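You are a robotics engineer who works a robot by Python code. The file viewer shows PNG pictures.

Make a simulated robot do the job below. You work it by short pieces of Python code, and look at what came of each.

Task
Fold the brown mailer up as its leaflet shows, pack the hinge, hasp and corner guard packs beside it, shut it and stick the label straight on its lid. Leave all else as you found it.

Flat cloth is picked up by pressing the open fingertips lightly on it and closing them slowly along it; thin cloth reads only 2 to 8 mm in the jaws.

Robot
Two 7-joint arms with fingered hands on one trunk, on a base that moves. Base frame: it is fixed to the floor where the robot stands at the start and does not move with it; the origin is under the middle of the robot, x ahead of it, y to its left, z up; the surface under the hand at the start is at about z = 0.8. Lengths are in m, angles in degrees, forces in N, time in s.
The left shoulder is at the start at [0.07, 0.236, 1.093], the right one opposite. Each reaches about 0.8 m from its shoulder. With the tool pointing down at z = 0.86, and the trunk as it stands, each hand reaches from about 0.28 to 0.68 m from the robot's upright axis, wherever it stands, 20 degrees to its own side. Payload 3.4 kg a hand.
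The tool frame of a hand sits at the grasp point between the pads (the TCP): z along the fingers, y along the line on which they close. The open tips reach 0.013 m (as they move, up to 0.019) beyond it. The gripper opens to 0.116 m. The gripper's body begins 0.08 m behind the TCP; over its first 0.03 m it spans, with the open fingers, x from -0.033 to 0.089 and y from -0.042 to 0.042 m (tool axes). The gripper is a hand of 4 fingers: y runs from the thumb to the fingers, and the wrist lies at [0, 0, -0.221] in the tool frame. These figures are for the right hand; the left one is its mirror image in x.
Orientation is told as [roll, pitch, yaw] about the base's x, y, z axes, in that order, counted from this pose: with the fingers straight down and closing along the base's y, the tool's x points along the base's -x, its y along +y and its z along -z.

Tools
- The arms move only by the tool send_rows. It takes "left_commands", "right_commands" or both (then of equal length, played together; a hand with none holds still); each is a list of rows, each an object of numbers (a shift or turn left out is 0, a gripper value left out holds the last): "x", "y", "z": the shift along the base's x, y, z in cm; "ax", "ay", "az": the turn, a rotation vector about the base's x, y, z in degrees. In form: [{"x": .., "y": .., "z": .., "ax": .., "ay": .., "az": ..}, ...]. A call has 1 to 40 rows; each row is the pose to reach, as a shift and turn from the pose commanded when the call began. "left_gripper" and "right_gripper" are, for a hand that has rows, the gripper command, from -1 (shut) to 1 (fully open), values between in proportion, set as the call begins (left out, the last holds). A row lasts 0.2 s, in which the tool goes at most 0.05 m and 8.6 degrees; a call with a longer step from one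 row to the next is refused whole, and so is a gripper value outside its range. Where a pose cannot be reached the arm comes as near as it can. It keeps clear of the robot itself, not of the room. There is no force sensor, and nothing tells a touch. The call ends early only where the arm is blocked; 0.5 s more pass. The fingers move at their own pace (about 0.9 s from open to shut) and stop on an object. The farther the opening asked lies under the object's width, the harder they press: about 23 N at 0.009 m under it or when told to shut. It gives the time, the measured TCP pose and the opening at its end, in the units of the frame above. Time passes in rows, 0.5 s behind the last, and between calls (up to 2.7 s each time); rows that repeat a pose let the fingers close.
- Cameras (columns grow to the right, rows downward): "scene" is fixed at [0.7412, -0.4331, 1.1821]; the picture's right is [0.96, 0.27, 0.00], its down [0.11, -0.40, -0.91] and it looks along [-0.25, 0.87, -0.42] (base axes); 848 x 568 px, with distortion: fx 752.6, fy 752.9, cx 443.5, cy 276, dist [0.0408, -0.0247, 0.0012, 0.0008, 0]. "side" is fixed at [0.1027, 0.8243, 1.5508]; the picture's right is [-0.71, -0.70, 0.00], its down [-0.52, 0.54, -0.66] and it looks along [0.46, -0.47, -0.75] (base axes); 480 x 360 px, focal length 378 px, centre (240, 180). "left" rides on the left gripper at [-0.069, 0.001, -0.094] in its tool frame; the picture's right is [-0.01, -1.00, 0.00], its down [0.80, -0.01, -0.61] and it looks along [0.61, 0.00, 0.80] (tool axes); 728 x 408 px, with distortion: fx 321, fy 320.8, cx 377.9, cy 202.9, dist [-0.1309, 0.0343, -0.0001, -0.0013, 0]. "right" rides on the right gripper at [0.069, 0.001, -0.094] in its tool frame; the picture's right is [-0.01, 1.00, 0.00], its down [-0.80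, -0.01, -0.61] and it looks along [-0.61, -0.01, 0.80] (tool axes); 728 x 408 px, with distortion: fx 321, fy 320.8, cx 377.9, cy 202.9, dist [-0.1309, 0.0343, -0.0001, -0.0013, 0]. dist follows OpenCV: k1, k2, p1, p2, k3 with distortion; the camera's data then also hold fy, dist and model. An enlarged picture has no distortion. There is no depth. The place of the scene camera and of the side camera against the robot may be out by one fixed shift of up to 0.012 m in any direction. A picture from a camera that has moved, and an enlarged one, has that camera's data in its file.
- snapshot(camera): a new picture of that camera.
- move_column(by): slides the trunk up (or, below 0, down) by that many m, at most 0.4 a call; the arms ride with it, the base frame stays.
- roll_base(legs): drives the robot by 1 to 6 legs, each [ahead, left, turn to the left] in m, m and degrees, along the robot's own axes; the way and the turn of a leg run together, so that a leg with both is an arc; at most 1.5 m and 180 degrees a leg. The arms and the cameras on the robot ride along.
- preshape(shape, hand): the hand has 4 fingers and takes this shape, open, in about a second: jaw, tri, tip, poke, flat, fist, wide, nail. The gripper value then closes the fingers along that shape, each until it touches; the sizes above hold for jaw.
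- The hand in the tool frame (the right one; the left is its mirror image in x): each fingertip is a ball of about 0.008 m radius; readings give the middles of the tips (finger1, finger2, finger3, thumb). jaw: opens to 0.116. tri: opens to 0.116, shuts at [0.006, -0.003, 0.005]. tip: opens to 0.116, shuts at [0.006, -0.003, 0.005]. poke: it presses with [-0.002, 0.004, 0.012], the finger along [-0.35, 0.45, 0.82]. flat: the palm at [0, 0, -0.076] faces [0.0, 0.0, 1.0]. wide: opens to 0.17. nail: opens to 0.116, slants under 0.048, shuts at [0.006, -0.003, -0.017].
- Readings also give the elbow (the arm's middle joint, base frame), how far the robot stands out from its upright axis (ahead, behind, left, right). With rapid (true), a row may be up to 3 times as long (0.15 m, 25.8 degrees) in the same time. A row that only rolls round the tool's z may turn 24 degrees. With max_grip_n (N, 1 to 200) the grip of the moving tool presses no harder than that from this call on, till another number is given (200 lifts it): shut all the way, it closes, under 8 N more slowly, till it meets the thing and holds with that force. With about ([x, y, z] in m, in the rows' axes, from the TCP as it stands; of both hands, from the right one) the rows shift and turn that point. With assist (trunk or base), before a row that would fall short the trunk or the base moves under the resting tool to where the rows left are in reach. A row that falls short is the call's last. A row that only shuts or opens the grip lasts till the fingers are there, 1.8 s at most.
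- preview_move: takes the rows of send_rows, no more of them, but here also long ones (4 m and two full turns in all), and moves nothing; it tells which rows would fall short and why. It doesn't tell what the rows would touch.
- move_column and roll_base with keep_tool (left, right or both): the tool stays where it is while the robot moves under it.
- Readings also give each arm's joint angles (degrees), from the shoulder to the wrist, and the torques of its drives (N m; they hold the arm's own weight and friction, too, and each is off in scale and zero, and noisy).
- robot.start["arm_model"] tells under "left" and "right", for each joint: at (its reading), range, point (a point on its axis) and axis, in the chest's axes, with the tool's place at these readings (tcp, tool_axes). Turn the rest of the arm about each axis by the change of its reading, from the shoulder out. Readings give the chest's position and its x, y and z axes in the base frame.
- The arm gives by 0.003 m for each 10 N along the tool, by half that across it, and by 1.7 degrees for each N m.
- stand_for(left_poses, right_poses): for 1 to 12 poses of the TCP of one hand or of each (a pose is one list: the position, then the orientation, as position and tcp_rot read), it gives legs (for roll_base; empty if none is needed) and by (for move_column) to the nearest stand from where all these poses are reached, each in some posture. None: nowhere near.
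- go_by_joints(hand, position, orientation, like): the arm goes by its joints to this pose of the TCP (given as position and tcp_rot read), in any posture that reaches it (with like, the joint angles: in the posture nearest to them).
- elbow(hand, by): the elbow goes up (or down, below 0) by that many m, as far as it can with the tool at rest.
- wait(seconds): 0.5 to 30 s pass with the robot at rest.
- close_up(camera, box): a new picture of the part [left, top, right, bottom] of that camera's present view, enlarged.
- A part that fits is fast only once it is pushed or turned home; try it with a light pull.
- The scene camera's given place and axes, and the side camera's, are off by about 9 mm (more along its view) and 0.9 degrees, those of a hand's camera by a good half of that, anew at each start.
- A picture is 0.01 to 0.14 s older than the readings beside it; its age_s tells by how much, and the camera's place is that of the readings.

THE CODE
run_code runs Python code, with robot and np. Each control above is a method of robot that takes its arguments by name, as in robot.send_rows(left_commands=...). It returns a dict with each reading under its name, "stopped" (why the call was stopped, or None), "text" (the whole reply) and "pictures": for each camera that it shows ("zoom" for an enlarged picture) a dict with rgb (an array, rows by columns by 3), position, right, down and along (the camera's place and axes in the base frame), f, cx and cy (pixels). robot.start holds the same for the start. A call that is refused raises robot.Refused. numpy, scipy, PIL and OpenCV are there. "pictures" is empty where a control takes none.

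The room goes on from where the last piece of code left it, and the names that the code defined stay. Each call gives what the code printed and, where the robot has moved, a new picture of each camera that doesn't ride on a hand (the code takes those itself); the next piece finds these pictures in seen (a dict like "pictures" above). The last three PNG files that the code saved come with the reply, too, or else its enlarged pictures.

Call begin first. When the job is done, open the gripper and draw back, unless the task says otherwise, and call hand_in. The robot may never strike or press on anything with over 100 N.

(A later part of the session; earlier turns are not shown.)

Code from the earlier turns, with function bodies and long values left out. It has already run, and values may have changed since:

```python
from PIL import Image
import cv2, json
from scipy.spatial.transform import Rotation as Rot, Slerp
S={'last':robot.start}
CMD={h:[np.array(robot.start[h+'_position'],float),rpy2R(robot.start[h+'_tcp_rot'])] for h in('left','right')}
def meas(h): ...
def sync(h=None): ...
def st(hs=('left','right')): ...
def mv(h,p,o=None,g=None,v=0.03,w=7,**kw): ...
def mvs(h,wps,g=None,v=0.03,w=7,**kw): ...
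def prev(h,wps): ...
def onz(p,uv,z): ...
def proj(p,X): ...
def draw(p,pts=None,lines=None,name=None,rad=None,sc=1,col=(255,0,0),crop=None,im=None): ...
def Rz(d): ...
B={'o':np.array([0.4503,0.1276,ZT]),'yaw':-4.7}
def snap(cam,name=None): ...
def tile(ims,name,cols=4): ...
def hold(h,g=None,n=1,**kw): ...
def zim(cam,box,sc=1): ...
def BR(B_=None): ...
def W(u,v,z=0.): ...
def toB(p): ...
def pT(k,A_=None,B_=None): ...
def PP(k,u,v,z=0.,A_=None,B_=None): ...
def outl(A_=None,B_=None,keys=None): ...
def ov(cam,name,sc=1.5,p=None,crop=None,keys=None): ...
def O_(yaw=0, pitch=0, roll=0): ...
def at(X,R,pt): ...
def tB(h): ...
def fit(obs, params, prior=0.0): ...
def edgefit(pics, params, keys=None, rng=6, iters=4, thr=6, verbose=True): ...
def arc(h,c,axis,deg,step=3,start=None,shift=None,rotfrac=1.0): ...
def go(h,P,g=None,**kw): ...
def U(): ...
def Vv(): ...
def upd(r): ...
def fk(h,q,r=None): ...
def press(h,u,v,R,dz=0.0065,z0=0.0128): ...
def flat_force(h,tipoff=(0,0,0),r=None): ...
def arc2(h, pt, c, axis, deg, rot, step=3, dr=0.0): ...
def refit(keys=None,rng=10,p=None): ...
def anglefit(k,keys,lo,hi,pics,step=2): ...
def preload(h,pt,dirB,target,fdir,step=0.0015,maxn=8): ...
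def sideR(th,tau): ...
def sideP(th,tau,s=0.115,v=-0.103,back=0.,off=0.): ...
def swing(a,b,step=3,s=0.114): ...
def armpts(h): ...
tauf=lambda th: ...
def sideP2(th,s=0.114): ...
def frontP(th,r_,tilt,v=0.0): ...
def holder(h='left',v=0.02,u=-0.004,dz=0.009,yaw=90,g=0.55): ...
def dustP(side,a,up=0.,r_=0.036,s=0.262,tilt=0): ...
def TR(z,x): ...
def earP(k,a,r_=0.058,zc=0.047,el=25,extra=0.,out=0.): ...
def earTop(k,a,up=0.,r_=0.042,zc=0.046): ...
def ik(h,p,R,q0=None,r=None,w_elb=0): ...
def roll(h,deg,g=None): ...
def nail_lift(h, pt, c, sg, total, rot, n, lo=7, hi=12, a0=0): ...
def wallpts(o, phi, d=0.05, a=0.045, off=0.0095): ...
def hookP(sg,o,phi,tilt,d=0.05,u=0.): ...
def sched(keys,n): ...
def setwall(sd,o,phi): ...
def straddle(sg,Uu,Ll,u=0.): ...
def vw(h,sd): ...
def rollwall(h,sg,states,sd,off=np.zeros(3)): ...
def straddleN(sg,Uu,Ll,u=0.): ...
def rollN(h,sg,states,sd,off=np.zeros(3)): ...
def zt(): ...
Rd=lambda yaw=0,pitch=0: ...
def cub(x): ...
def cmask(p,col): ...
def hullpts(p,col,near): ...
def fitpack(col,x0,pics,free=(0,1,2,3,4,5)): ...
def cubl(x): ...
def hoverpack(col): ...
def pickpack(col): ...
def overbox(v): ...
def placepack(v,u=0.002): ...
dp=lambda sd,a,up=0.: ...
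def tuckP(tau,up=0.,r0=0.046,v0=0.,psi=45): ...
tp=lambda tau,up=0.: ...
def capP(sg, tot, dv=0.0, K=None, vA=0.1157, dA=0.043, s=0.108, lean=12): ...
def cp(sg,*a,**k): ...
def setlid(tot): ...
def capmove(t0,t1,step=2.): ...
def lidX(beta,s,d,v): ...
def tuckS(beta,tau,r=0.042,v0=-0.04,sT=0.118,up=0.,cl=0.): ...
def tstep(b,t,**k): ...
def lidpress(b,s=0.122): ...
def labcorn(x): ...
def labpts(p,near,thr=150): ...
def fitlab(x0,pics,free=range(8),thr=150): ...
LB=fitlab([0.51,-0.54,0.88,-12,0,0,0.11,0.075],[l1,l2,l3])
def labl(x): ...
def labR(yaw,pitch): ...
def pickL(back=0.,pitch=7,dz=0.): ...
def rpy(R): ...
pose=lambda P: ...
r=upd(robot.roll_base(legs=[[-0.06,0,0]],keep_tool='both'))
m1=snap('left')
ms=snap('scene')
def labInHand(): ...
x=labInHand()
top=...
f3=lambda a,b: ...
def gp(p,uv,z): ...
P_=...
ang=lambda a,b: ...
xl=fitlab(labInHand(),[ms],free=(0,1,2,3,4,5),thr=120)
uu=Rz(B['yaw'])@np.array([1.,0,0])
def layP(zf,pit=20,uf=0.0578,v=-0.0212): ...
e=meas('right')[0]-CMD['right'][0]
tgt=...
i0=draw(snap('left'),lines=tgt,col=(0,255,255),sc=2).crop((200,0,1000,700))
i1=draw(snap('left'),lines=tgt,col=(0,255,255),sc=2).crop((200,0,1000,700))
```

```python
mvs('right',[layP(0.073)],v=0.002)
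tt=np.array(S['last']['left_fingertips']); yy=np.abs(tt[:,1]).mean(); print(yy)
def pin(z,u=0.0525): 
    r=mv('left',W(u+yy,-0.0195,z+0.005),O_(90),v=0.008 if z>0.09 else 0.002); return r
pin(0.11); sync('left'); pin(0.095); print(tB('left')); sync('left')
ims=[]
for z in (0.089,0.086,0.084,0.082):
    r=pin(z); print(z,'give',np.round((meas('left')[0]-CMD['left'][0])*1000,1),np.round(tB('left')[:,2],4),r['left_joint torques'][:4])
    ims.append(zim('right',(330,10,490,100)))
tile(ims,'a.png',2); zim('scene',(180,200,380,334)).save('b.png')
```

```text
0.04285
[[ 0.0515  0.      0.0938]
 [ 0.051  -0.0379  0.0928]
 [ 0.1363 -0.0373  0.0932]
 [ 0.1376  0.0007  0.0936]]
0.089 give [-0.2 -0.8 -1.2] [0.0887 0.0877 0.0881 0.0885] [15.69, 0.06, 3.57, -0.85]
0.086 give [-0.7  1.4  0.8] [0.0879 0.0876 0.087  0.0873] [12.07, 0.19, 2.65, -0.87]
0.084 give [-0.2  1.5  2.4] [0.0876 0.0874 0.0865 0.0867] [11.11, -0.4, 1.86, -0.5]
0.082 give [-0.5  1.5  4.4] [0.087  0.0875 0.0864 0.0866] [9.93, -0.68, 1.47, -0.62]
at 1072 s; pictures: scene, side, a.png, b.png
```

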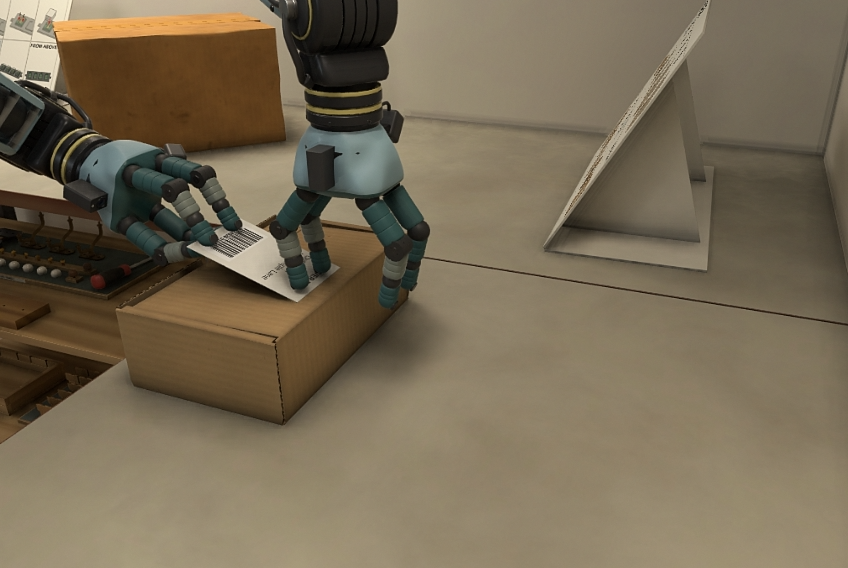

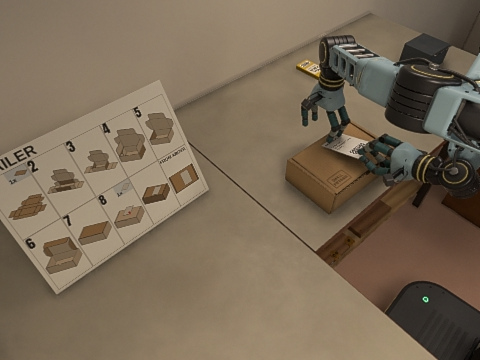

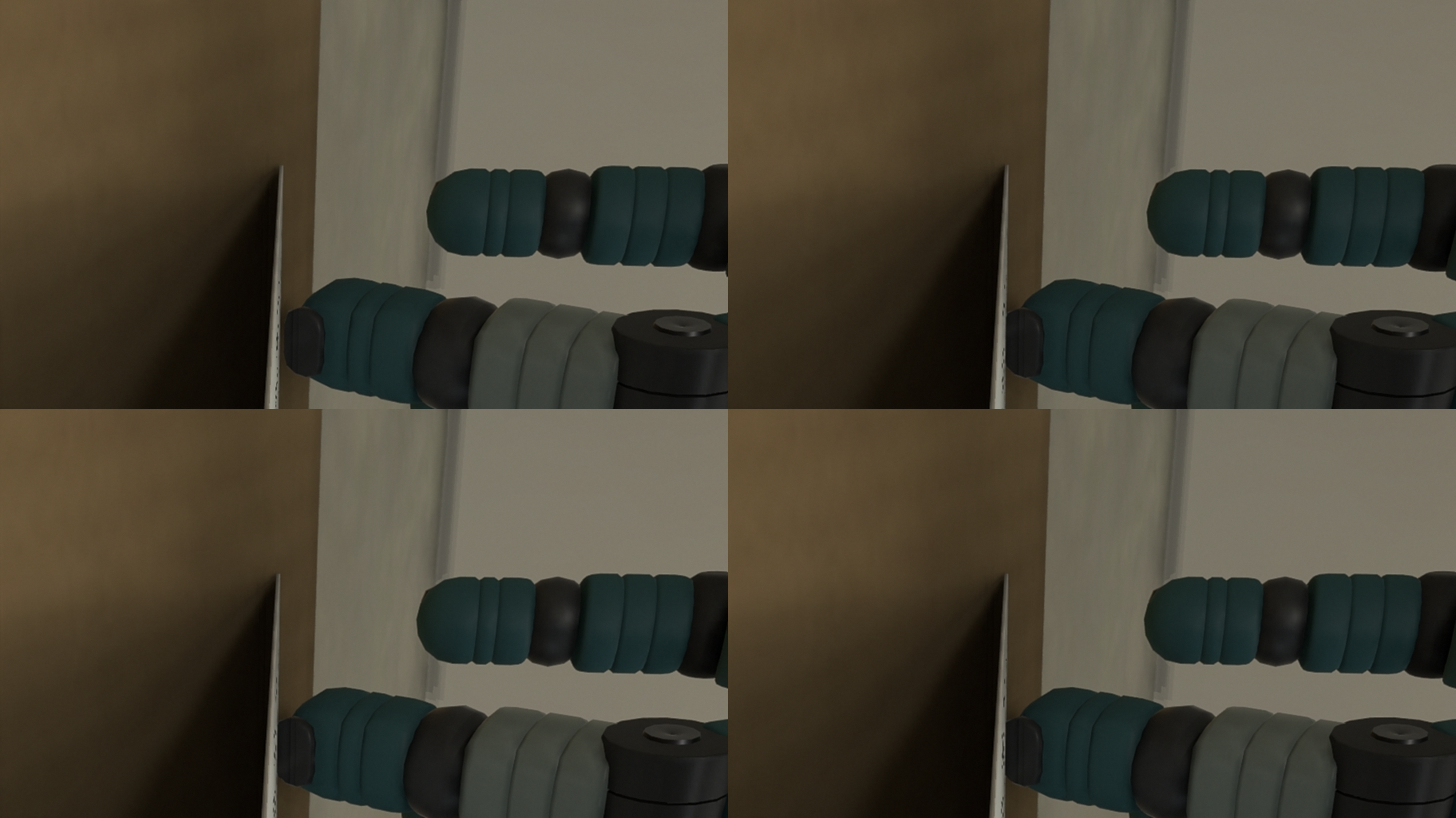

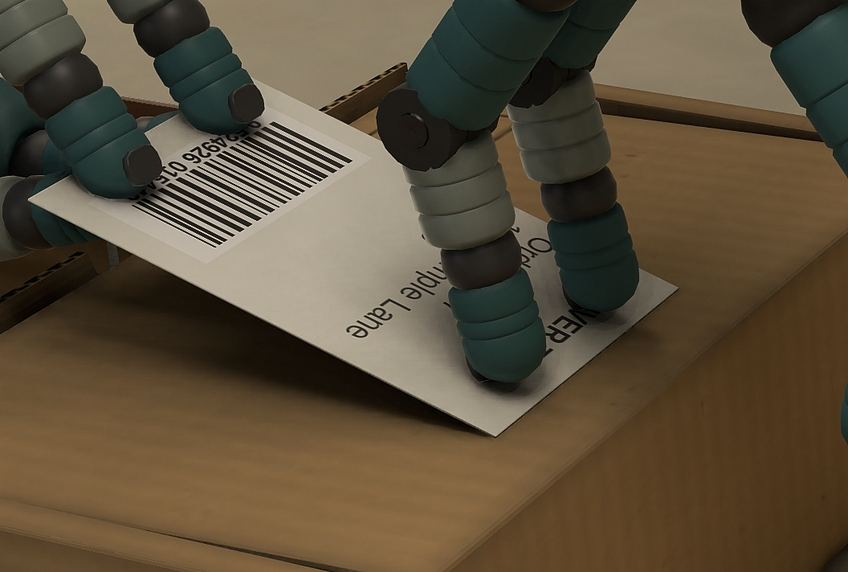

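```python
pin(0.083)
hold('right',-0.86,4); print(tB('right'))
ims=[zim('scene',(150,190,380,344))]
mv('right',CMD['right'][0]-uu*0.010,v=0.002); ims.append(zim('scene',(150,190,380,344)))
mv('right',CMD['right'][0]-uu*0.018,v=0.003); ims.append(zim('scene',(150,190,380,344)))
print('give',np.round((meas('left')[0]-CMD['left'][0])*1000,1),np.round(tB('left')[:,2],4),tB('right'))
ims.append(draw(snap('left'),lines=tgt,col=(0,255,255)))
tile(ims,'a.png',2)
```

```text
[[-0.0397 -0.0017  0.1163]
 [-0.038  -0.039   0.1168]
 [-0.0461 -0.0397  0.098 ]
 [-0.0456 -0.0013  0.0982]]
give [-0.5  0.7  1.1] [0.084  0.0837 0.0842 0.0846] [[-0.0662 -0.0018  0.1174]
 [-0.0648 -0.0394  0.1183]
 [-0.0736 -0.0398  0.0956]
 [-0.0734 -0.0029  0.0963]]
at 1079 s; pictures: scene, side, a.png
```

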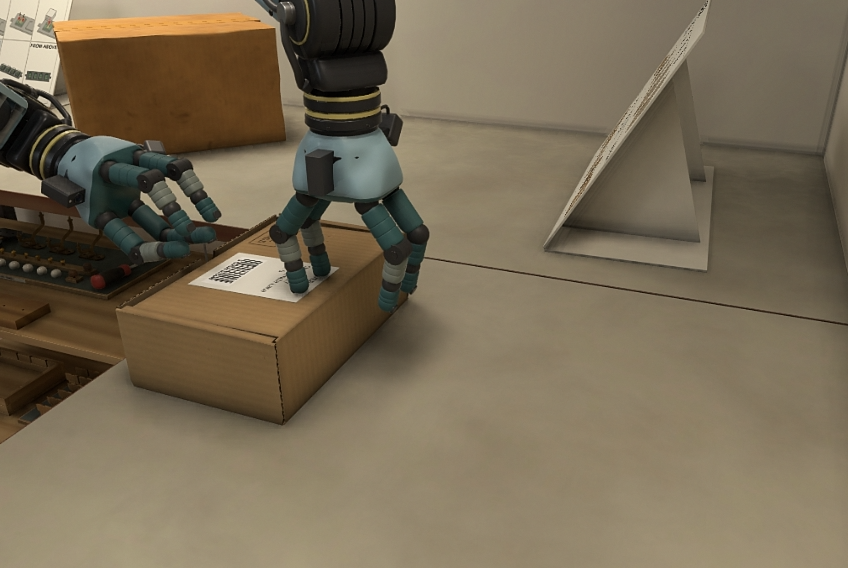

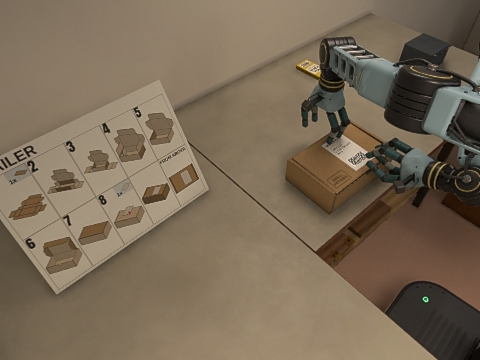

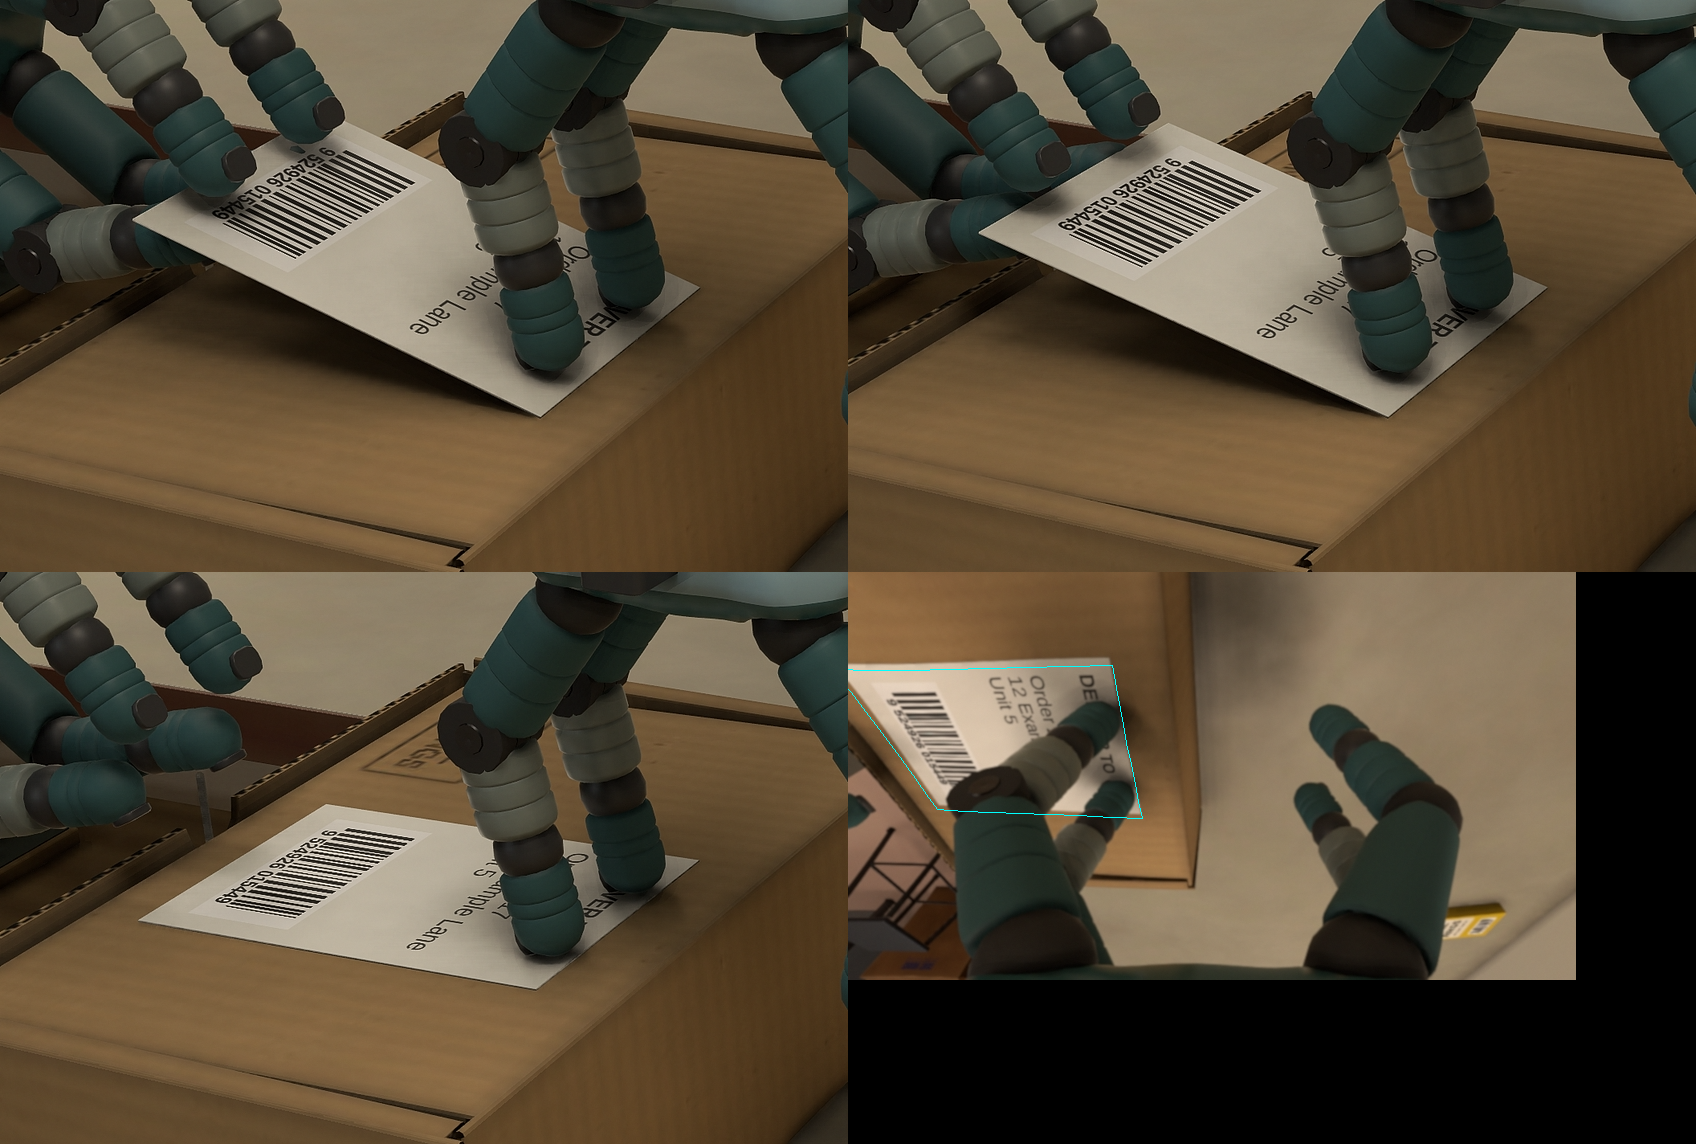

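```python
mvs('right',[(W(-0.085,-0.02,0.17),labR(B['yaw'],35)),(W(-0.07,-0.2,0.22),labR(B['yaw'],65))],g=0,v=0.02)
mv('left',CMD['left'][0]+[0,0,0.02],v=0.006); sync('left')
Rp_=O_(90,-1.2)
def presslab(v,g,u=-0.0005,give=0.006):
    mv('left',W(u,v,0.102),Rp_,g=g,v=0.015); hold('left',g,1); sync('left'); mv('left',W(u,v,0.090),Rp_,v=0.004)
    z=0.090
    for i in range(6):
        gv=(meas('left')[0]-CMD['left'][0])[2]
        if gv>give-0.0008: break
        z-=min(0.004,give-gv); mv('left',W(u,v,z),v=0.002)
    r=hold('left',None,6); print(v,g,'give',round((meas('left')[0]-CMD['left'][0])[2]*1000,1),tB('left').tolist())
    im=zim('scene',(150,190,380,344)); mv('left',W(u,v,0.102),v=0.005); return im
ims=[presslab(-0.019,0.3),presslab(-0.019,-0.75),presslab(-0.009,0.35),presslab(-0.029,0.35)]
tile(ims,'a.png',2)
```

```text
-0.019 0.3 give 5.9 [[-0.0468, 0.0006, 0.0796], [-0.0473, -0.0388, 0.0805], [0.0452, -0.0387, 0.0819], [0.0448, -0.0006, 0.0818]]
-0.019 -0.75 give 5.5 [[-0.0152, -0.0017, 0.0829], [-0.0171, -0.0386, 0.083], [0.014, -0.0394, 0.084], [0.0131, -0.0022, 0.084]]
-0.009 0.35 give 6.0 [[-0.0475, 0.0099, 0.0803], [-0.0479, -0.0285, 0.0807], [0.0466, -0.0292, 0.0832], [0.0475, 0.0083, 0.0828]]
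-0.029 0.35 give 7.7 [[-0.0468, -0.0109, 0.0805], [-0.0471, -0.0493, 0.0805], [0.0459, -0.0493, 0.084], [0.0477, -0.0112, 0.0833]]
at 1117 s; pictures: scene, side, a.png
```

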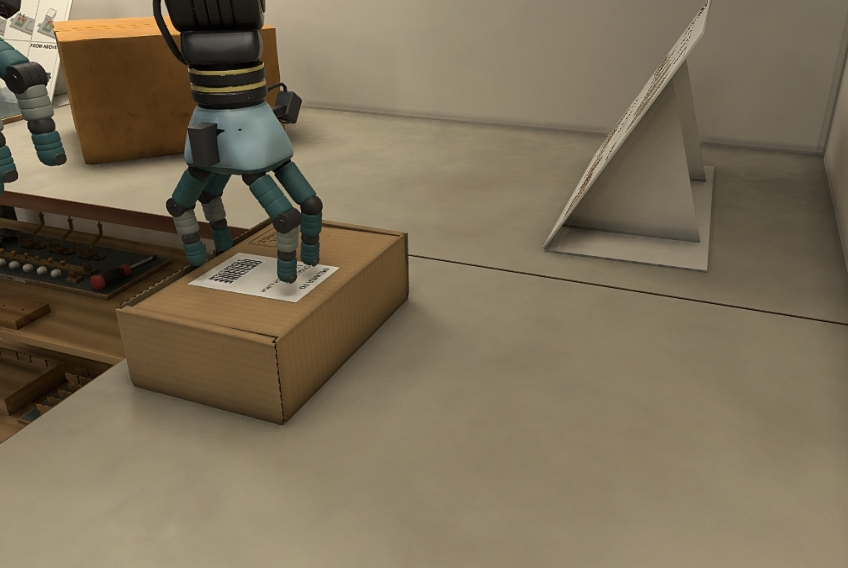

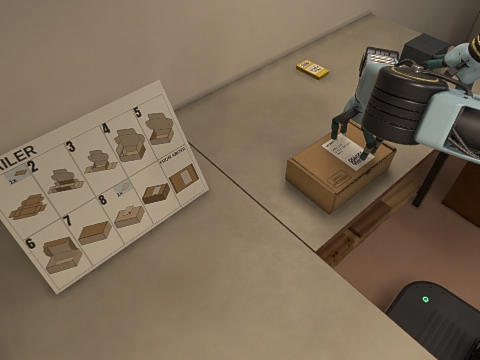

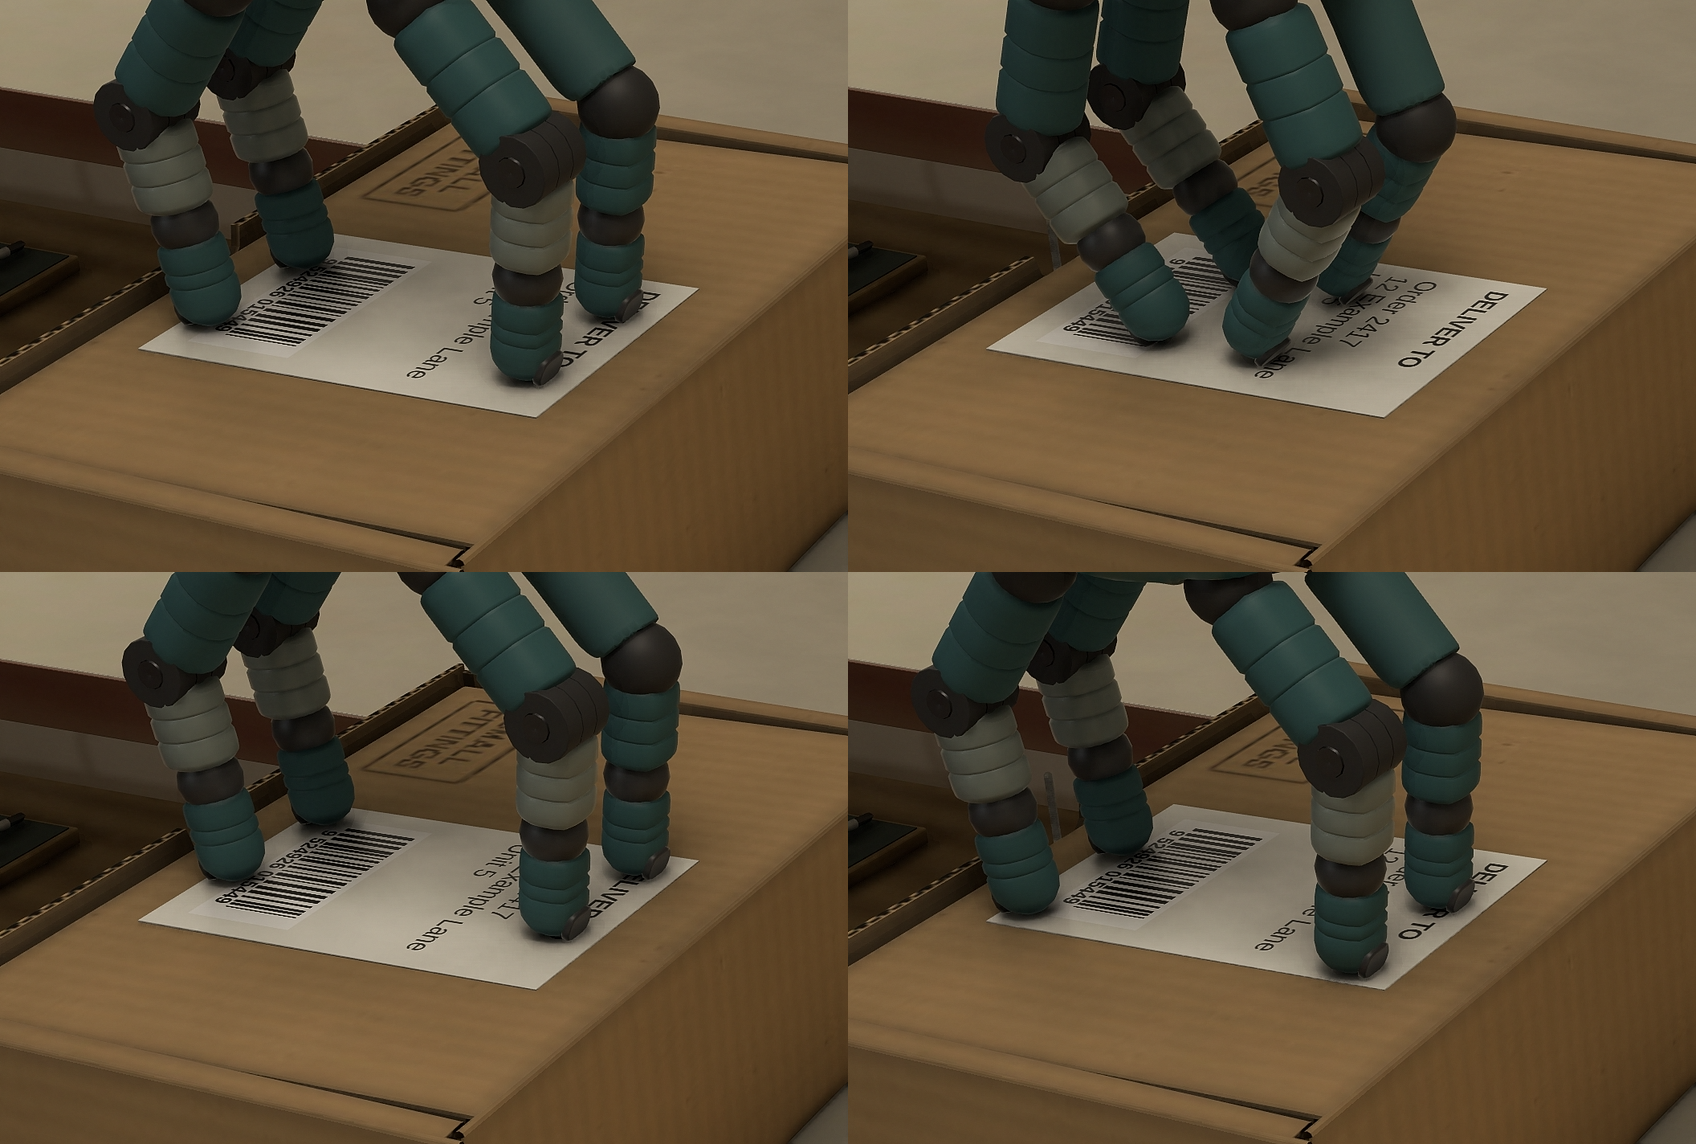

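```python
presslab(-0.009,-0.25); presslab(-0.029,-0.25)
a0=zim('scene',(110,190,420,400))
mv('left',W(-0.003,-0.019,0.095),Rp_,v=0.006); sync('left'); mv('left',W(-0.003,-0.019,0.0855),v=0.002); print('give',np.round((meas('left')[0]-CMD['left'][0])*1000,1),tB('left')[0])
for k in range(3):
    mv('left',CMD['left'][0]+uu*0.0025,v=0.0015); print(np.round((meas('left')[0]-CMD['left'][0])*1000,1),tB('left')[0],flat_force('left'))
mv('left',CMD['left'][0]+[0,0,0.018],v=0.004)
a1=zim('scene',(110,190,420,400)); tile([a0,a1],'a.png',2)
Image.fromarray(np.clip(np.abs(np.asarray(a0).astype(int)-np.asarray(a1).astype(int))*3,0,255).astype(np.uint8)).save('b.png')
```

```text
-0.009 -0.25 give 6.2 [[-0.0302, 0.0091, 0.0834], [-0.0309, -0.0281, 0.0832], [0.0285, -0.029, 0.0846], [0.029, 0.0078, 0.0843]]
-0.029 -0.25 give 5.9 [[-0.029, -0.0114, 0.0835], [-0.0296, -0.0486, 0.0831], [0.0311, -0.0492, 0.085], [0.0302, -0.0123, 0.0848]]
give [ 0.9 -1.   2.7] [-0.0315 -0.0014  0.0829]
[-2.1 -0.3  2.3] [-0.0322 -0.0012  0.0825] [1.6 0.4 0. ]
[-0.9 -0.2  3.4] [-0.0285 -0.0011  0.0835] [ 1.7 -0.2  0.1]
[-0.2  0.6  1.9] [-0.0254 -0.      0.0821] [1.5 0.5 0. ]
at 1138 s; pictures: scene, side, a.png, b.png
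```

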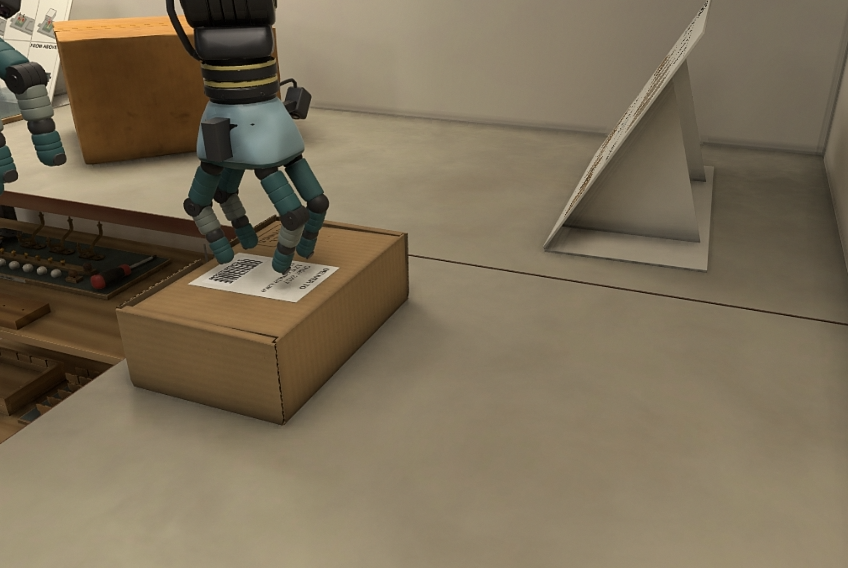

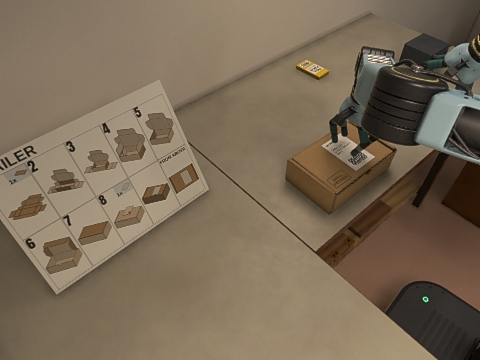

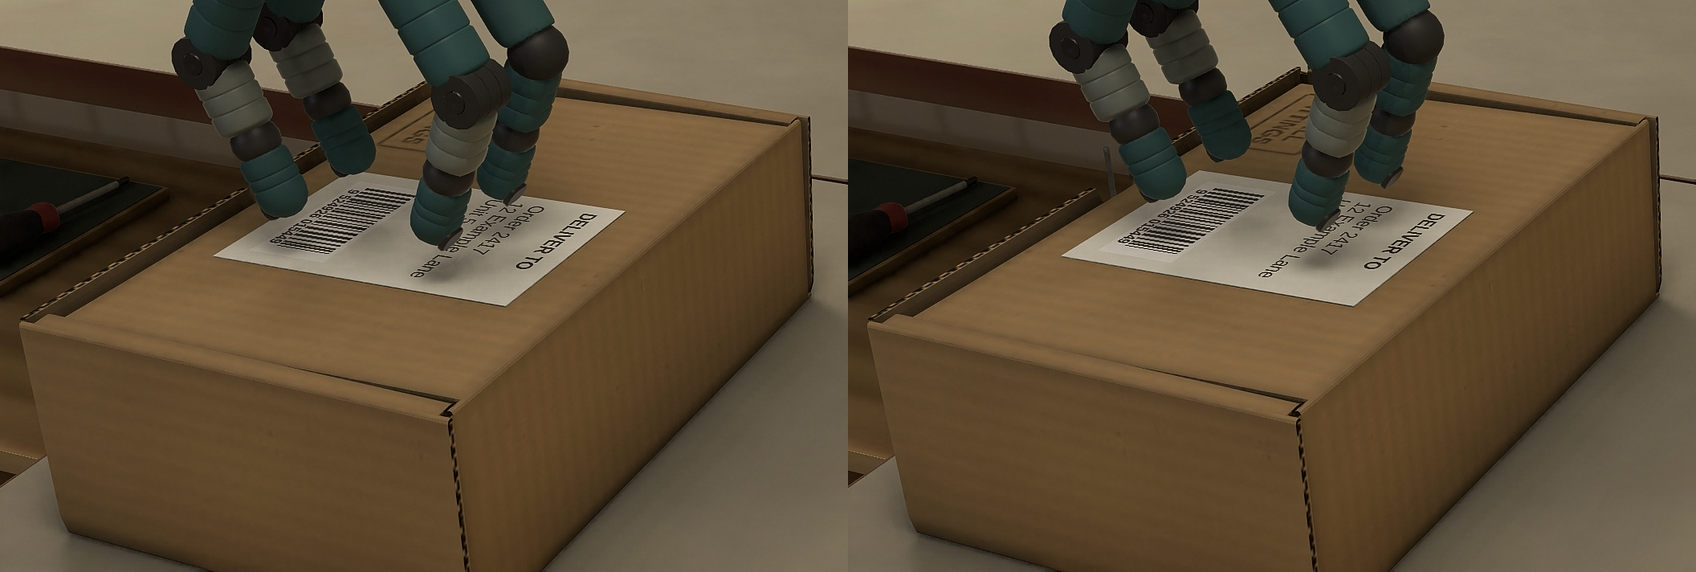

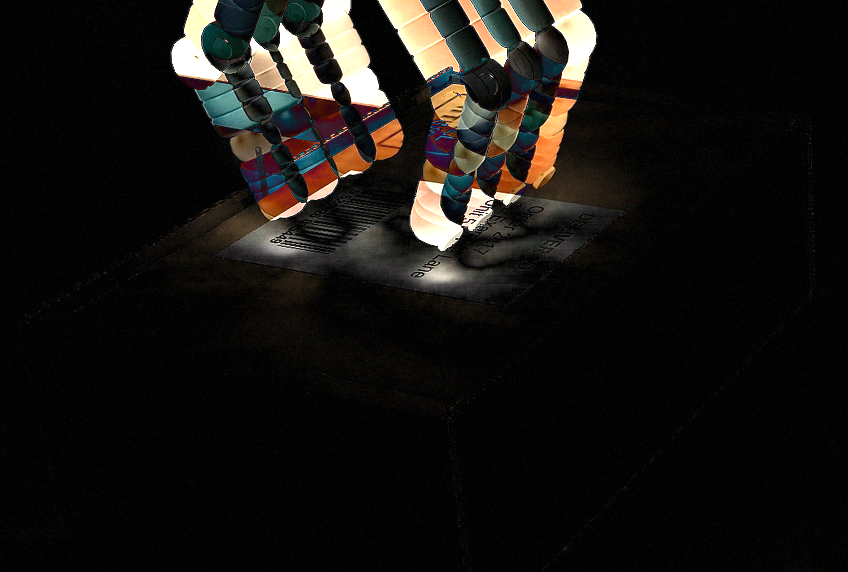

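```python
mv('left',W(-0.02,-0.019,0.17),Rp_,g=1,v=0.02)
Rt=O_(90,-27); ptP=np.array([0,-0.066,0.005]); print(np.round(Rz(B['yaw']).T@(Rt@ptP),3))
mv('left',at(W(-0.015,-0.019,0.16),Rt,ptP),Rt,v=0.02); mv('left',at(W(-0.015,-0.019,0.10),Rt,ptP),Rt,v=0.012); sync('left'); print(tB('left'))
a0=zim('scene',(110,190,420,400))
mv('left',at(W(-0.015,-0.019,0.085),Rt,ptP),v=0.004); f0=flat_force('left',ptP)
mv('left',at(W(-0.015,-0.019,0.0785),Rt,ptP),v=0.002); print('give',np.round((meas('left')[0]-CMD['left'][0])*1000,1),tB('left')[2:],f0,flat_force('left',ptP))
snapz=zim('scene',(190,220,340,320))
for k in range(3):
    mv('left',CMD['left'][0]+uu*0.0025,v=0.0015); print(np.round((meas('left')[0]-CMD['left'][0])*1000,1),tB('left')[2],flat_force('left',ptP))
mv('left',CMD['left'][0]+[0,0,0.02],v=0.004)
a1=zim('scene',(110,190,420,400)); tile([a0,a1,snapz],'a.png',2)
Image.fromarray(np.clip(np.abs(np.asarray(a0).astype(int)-np.asarray(a1).astype(int))*3,0,255).astype(np.uint8)).save('b.png')
```

```text
[ 0.061 -0.     0.026]
[[-0.1352  0.0008  0.0385]
 [-0.1351 -0.0369  0.0389]
 [-0.0163 -0.037   0.0985]
 [-0.0176  0.0012  0.0989]]
give [ 1.3 -1.   2.4] [[-0.0135 -0.0386  0.0819]
 [-0.0145 -0.0006  0.0812]] [ 0.2 -0.2  0.2] [0.1 0.2 0.1]
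[ 0.9 -1.7  1.8] [-0.0114 -0.0391  0.0813] [-0.   0.1 -0. ]
[ 1.4 -1.6  1. ] [-0.0077 -0.039   0.0791] [-0.6 -0.6 -0.5]
[ 0.5 -1.5  2. ] [-0.0067 -0.0391  0.0806] [-0.7  0.1 -0.6]
at 1150 s; pictures: scene, side, a.png, b.png
```

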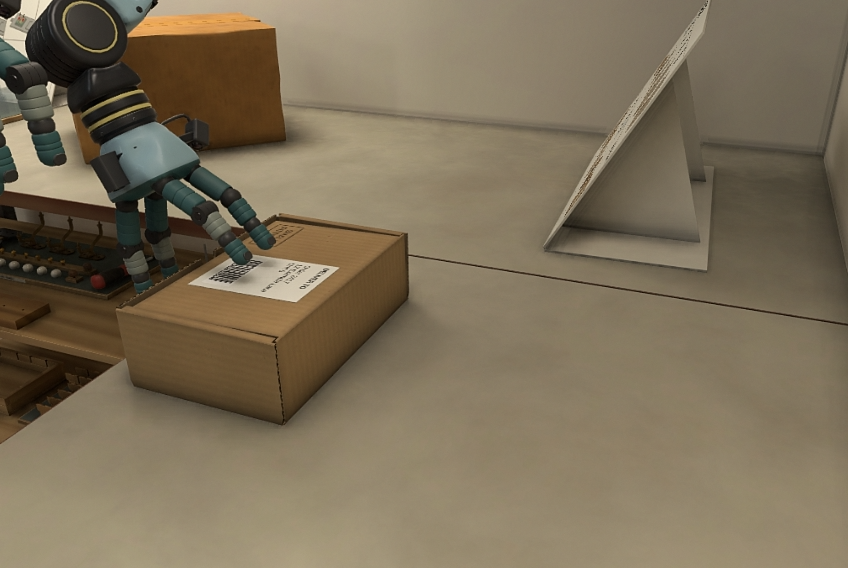

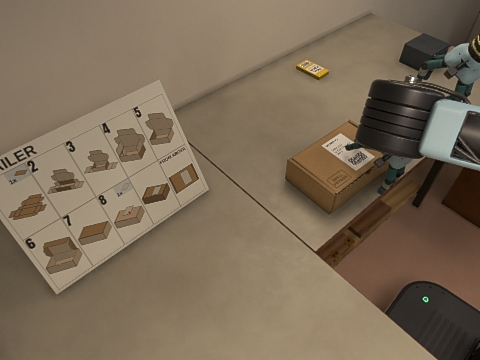

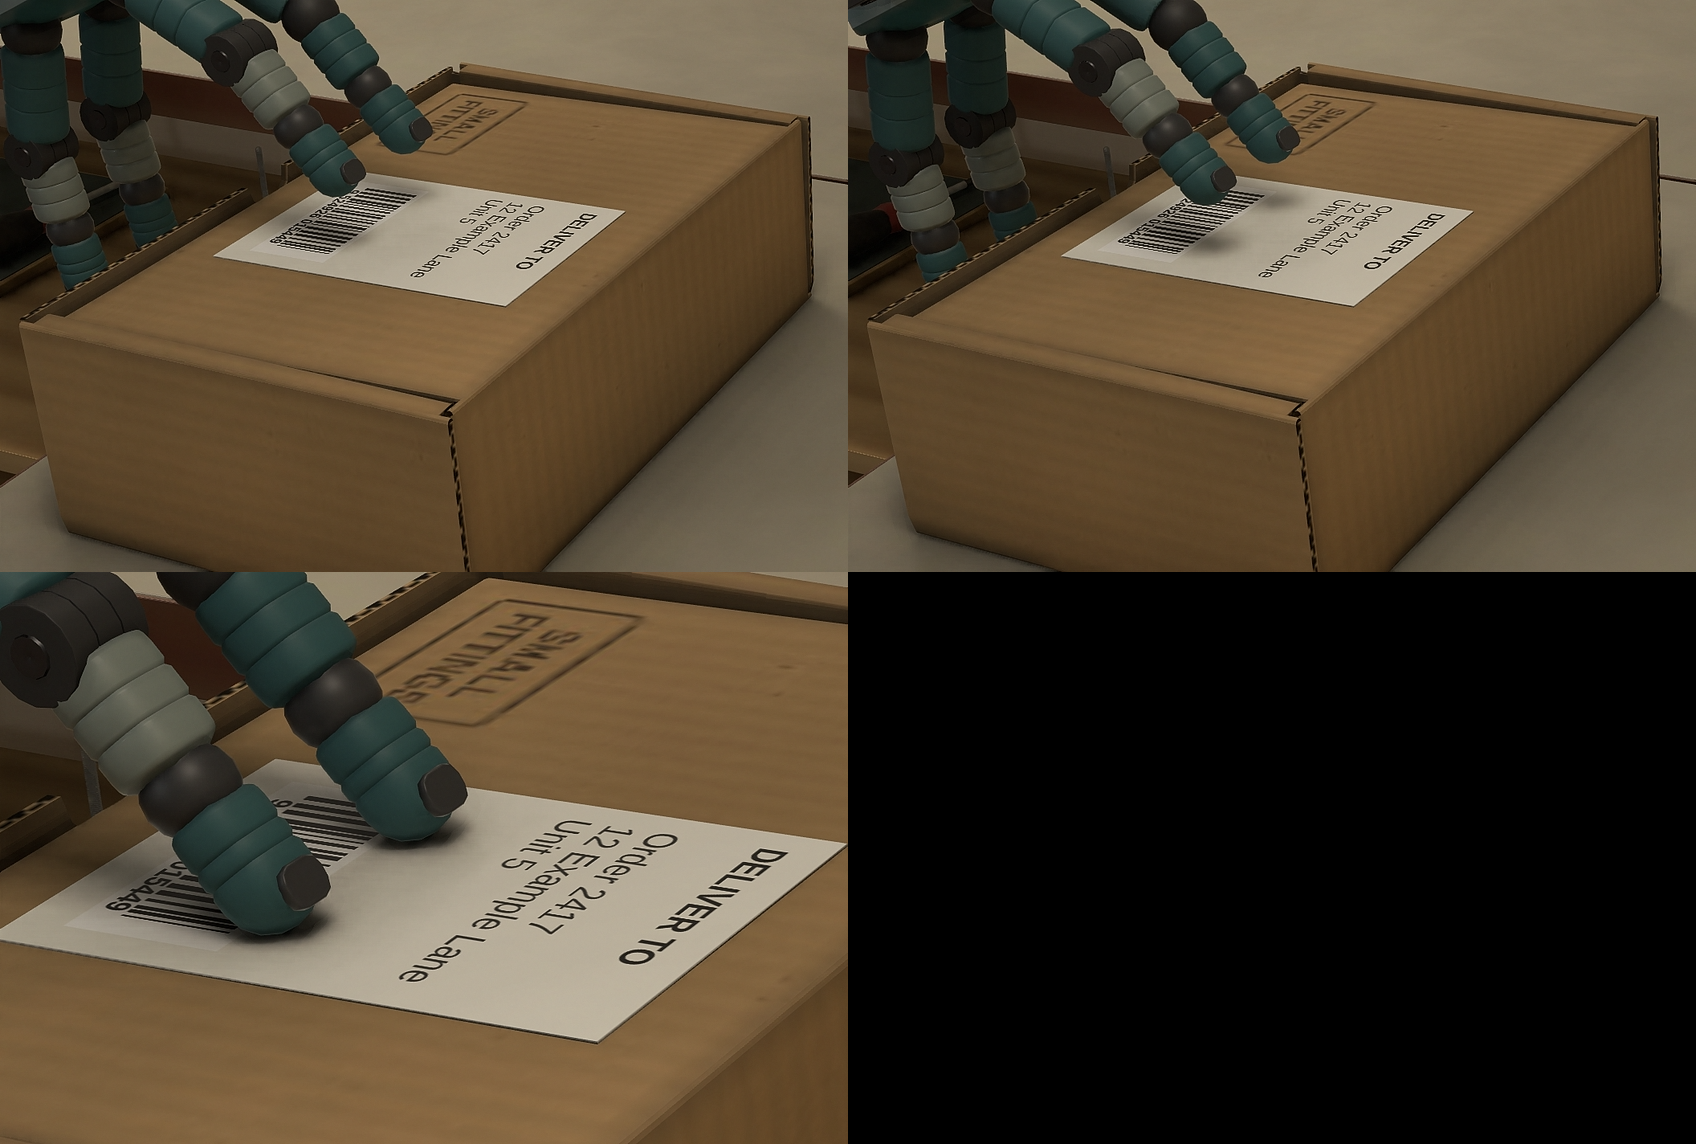

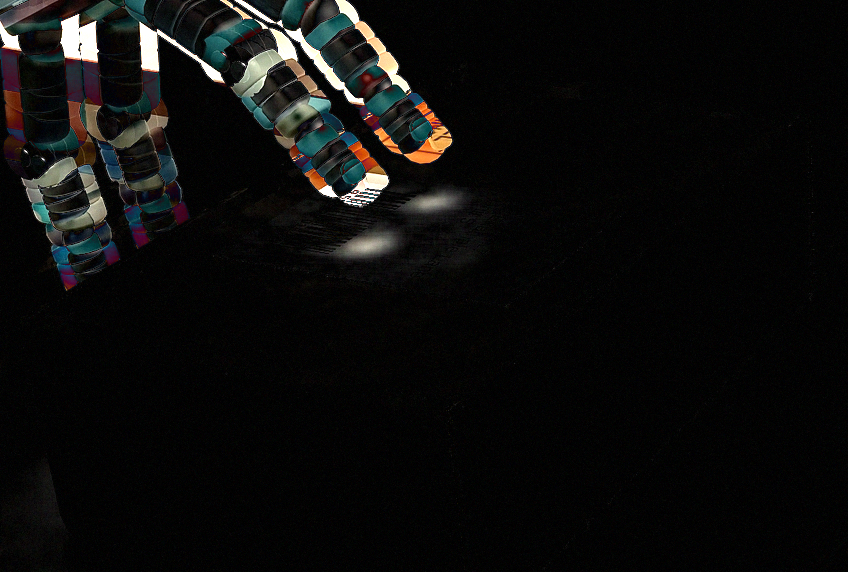

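```python
mv('left',at(W(-0.015,-0.019,0.088),Rt,ptP),v=0.004); r=S['last']; print(r['left_joint torques'],flat_force('left',ptP))
for z in (0.079,0.0765,0.0745):
    r=mv('left',at(W(-0.015,-0.019,z),Rt,ptP),v=0.002); print(z,'give',np.round((meas('left')[0]-CMD['left'][0])*1000,1),tB('left')[2],r['left_joint torques'],flat_force('left',ptP))
for k in range(3):
    r=mv('left',CMD['left'][0]+uu*0.0027,v=0.0015); print(np.round((meas('left')[0]-CMD['left'][0])*1000,1),tB('left')[2],r['left_joint torques'],flat_force('left',ptP))
mv('left',CMD['left'][0]+[0,0,0.024],v=0.004)
a1=zim('scene',(110,190,420,400)); tile([a0,a1],'a.png',2)
Image.fromarray(np.clip(np.abs(np.asarray(a0).astype(int)-np.asarray(a1).astype(int))*3,0,255).astype(np.uint8)).save('b.png')
```

```text
[10.12, -0.22, 5.65, 1.3, -0.41, 0.2, 0.0] [0.2 0.3 0.2]
0.079 give [ 2.7 -1.3  1.7] [-0.0118 -0.0388  0.081 ] [9.98, -0.37, 5.18, 0.75, -0.41, 0.05, -0.04] [ 0.  -0.4  0. ]
0.0765 give [ 1.6 -1.9  2.4] [-0.0126 -0.0391  0.0809] [9.34, -0.35, 4.37, 1.18, -0.17, 0.09, 0.02] [-0.7  0.1 -0.7]
0.0745 give [ 0.9 -1.3  3.6] [-0.0135 -0.0387  0.0803] [8.6, -0.5, 3.81, 1.04, 0.08, -0.17, -0.07] [-1.8 -0.6 -1.8]
[-0.1 -0.7  3.8] [-0.0126 -0.0391  0.0783] [8.41, -0.26, 4.0, 0.58, -0.03, -0.19, -0.04] [-1.5 -0.8 -1.5]
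[ 1.1 -1.1  4. ] [-0.0095 -0.0391  0.0789] [9.67, 0.64, 3.88, -0.42, 0.01, -0.13, -0.08] [-1.6 -0.5 -1.5]
[ 1.7 -1.2  4.2] [-0.0059 -0.0387  0.0799] [9.18, -0.14, 3.98, -0.28, 0.06, -0.04, -0.04] [-1.6 -0.1 -1.6]
at 1159 s; pictures: scene, side, a.png, b.png
```

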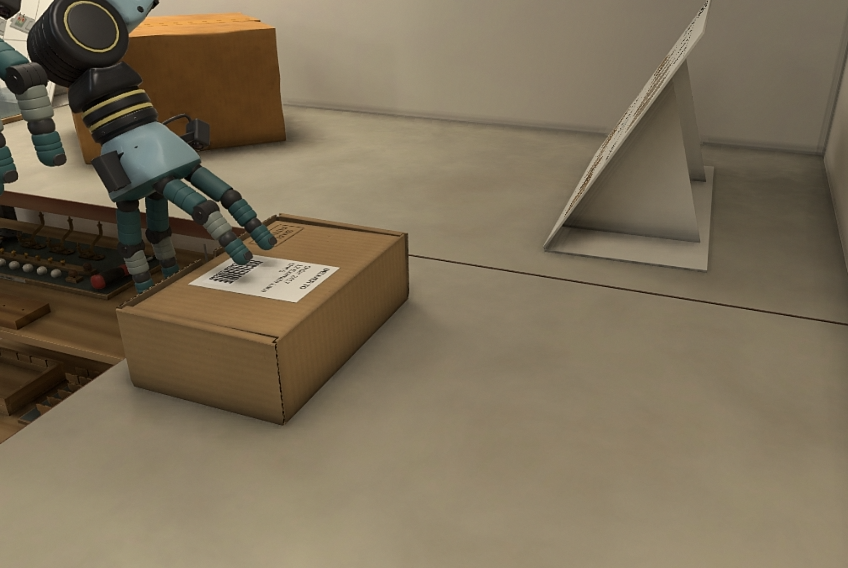

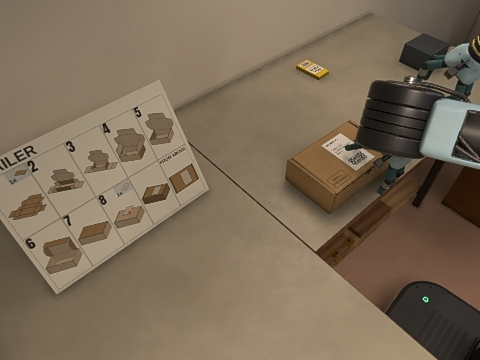

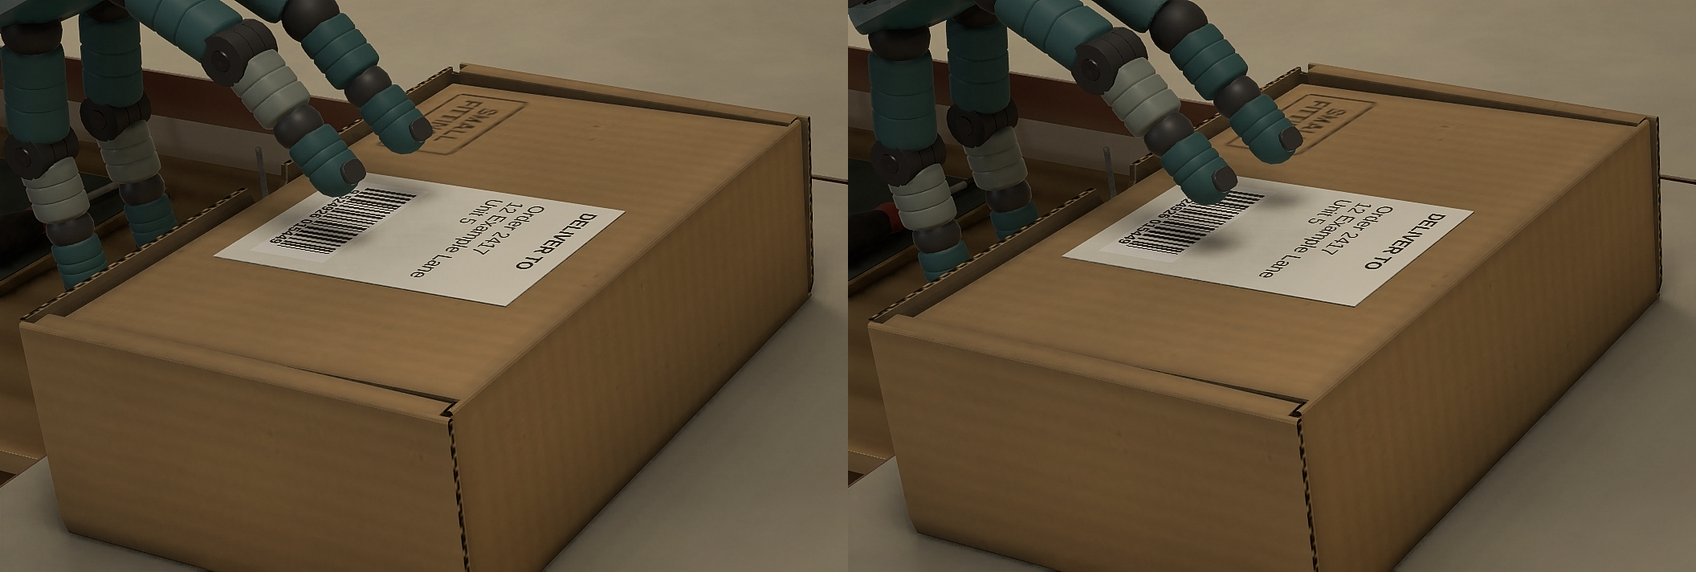

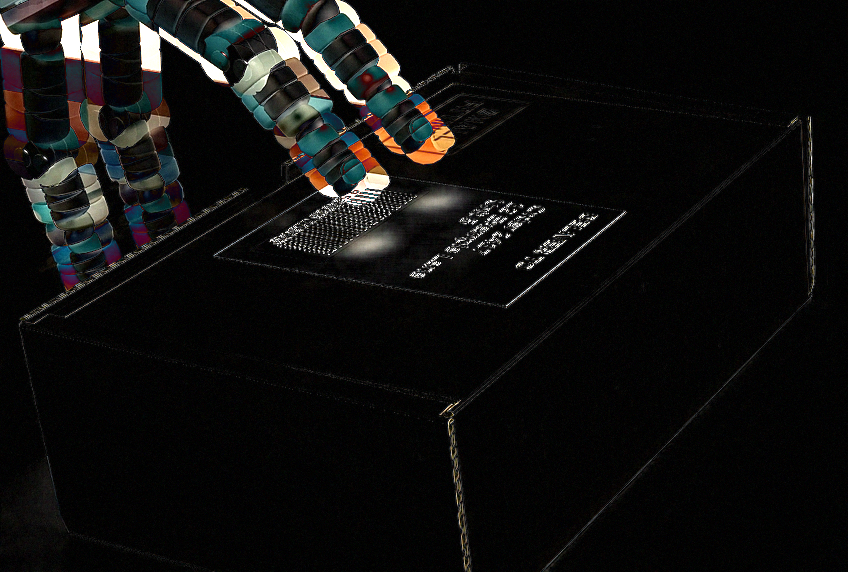

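```python
mv('left',CMD['left'][0]-uu*0.015+[0,0,0.085],v=0.015); mv('left',W(0.0,0.06,0.22),O_(90),v=0.025); sync('left')
upd(robot.wait(seconds=20))
m2=snap('left'); 
xl=fitlab(np.r_[W(0,-0.02,0.0745),B['yaw'],-1.3,0,LB[6:]],[m2],free=(0,1,3),thr=110); print('label centre in box frame',np.round(toB(xl[:3]),4),'yaw vs box',round(xl[3]-B['yaw'],2))
# straightened top view
us=np.arange(0.11,-0.11,-0.0003); vs=np.arange(0.15,-0.15,-0.0003); G=np.array([[u_,v_,0.0745] for u_ in us for v_ in vs])@Rz(B['yaw']).T+B['o']
uv=proj(m2,G).astype(np.float32).reshape(len(us),len(vs),2); Image.fromarray(cv2.remap(np.asarray(m2['rgb']).astype(np.uint8),uv[...,0],uv[...,1],cv2.INTER_CUBIC)).save('a.png')
a2=zim('scene',(110,190,420,400)); d=np.abs(np.asarray(a1).astype(int)-np.asarray(a2).astype(int))
tile([a2,Image.fromarray(np.clip(d*3,0,255).astype(np.uint8))],'b.png',2)
```

```text
label [ 0.4047  0.1279  0.8765 -6.0525 -1.3     0.      0.1145  0.0757] med 0.3
label centre in box frame [ 0.0033 -0.018   0.0745] yaw vs box -0.0
at 1183 s; pictures: scene, side, a.png, b.png
```

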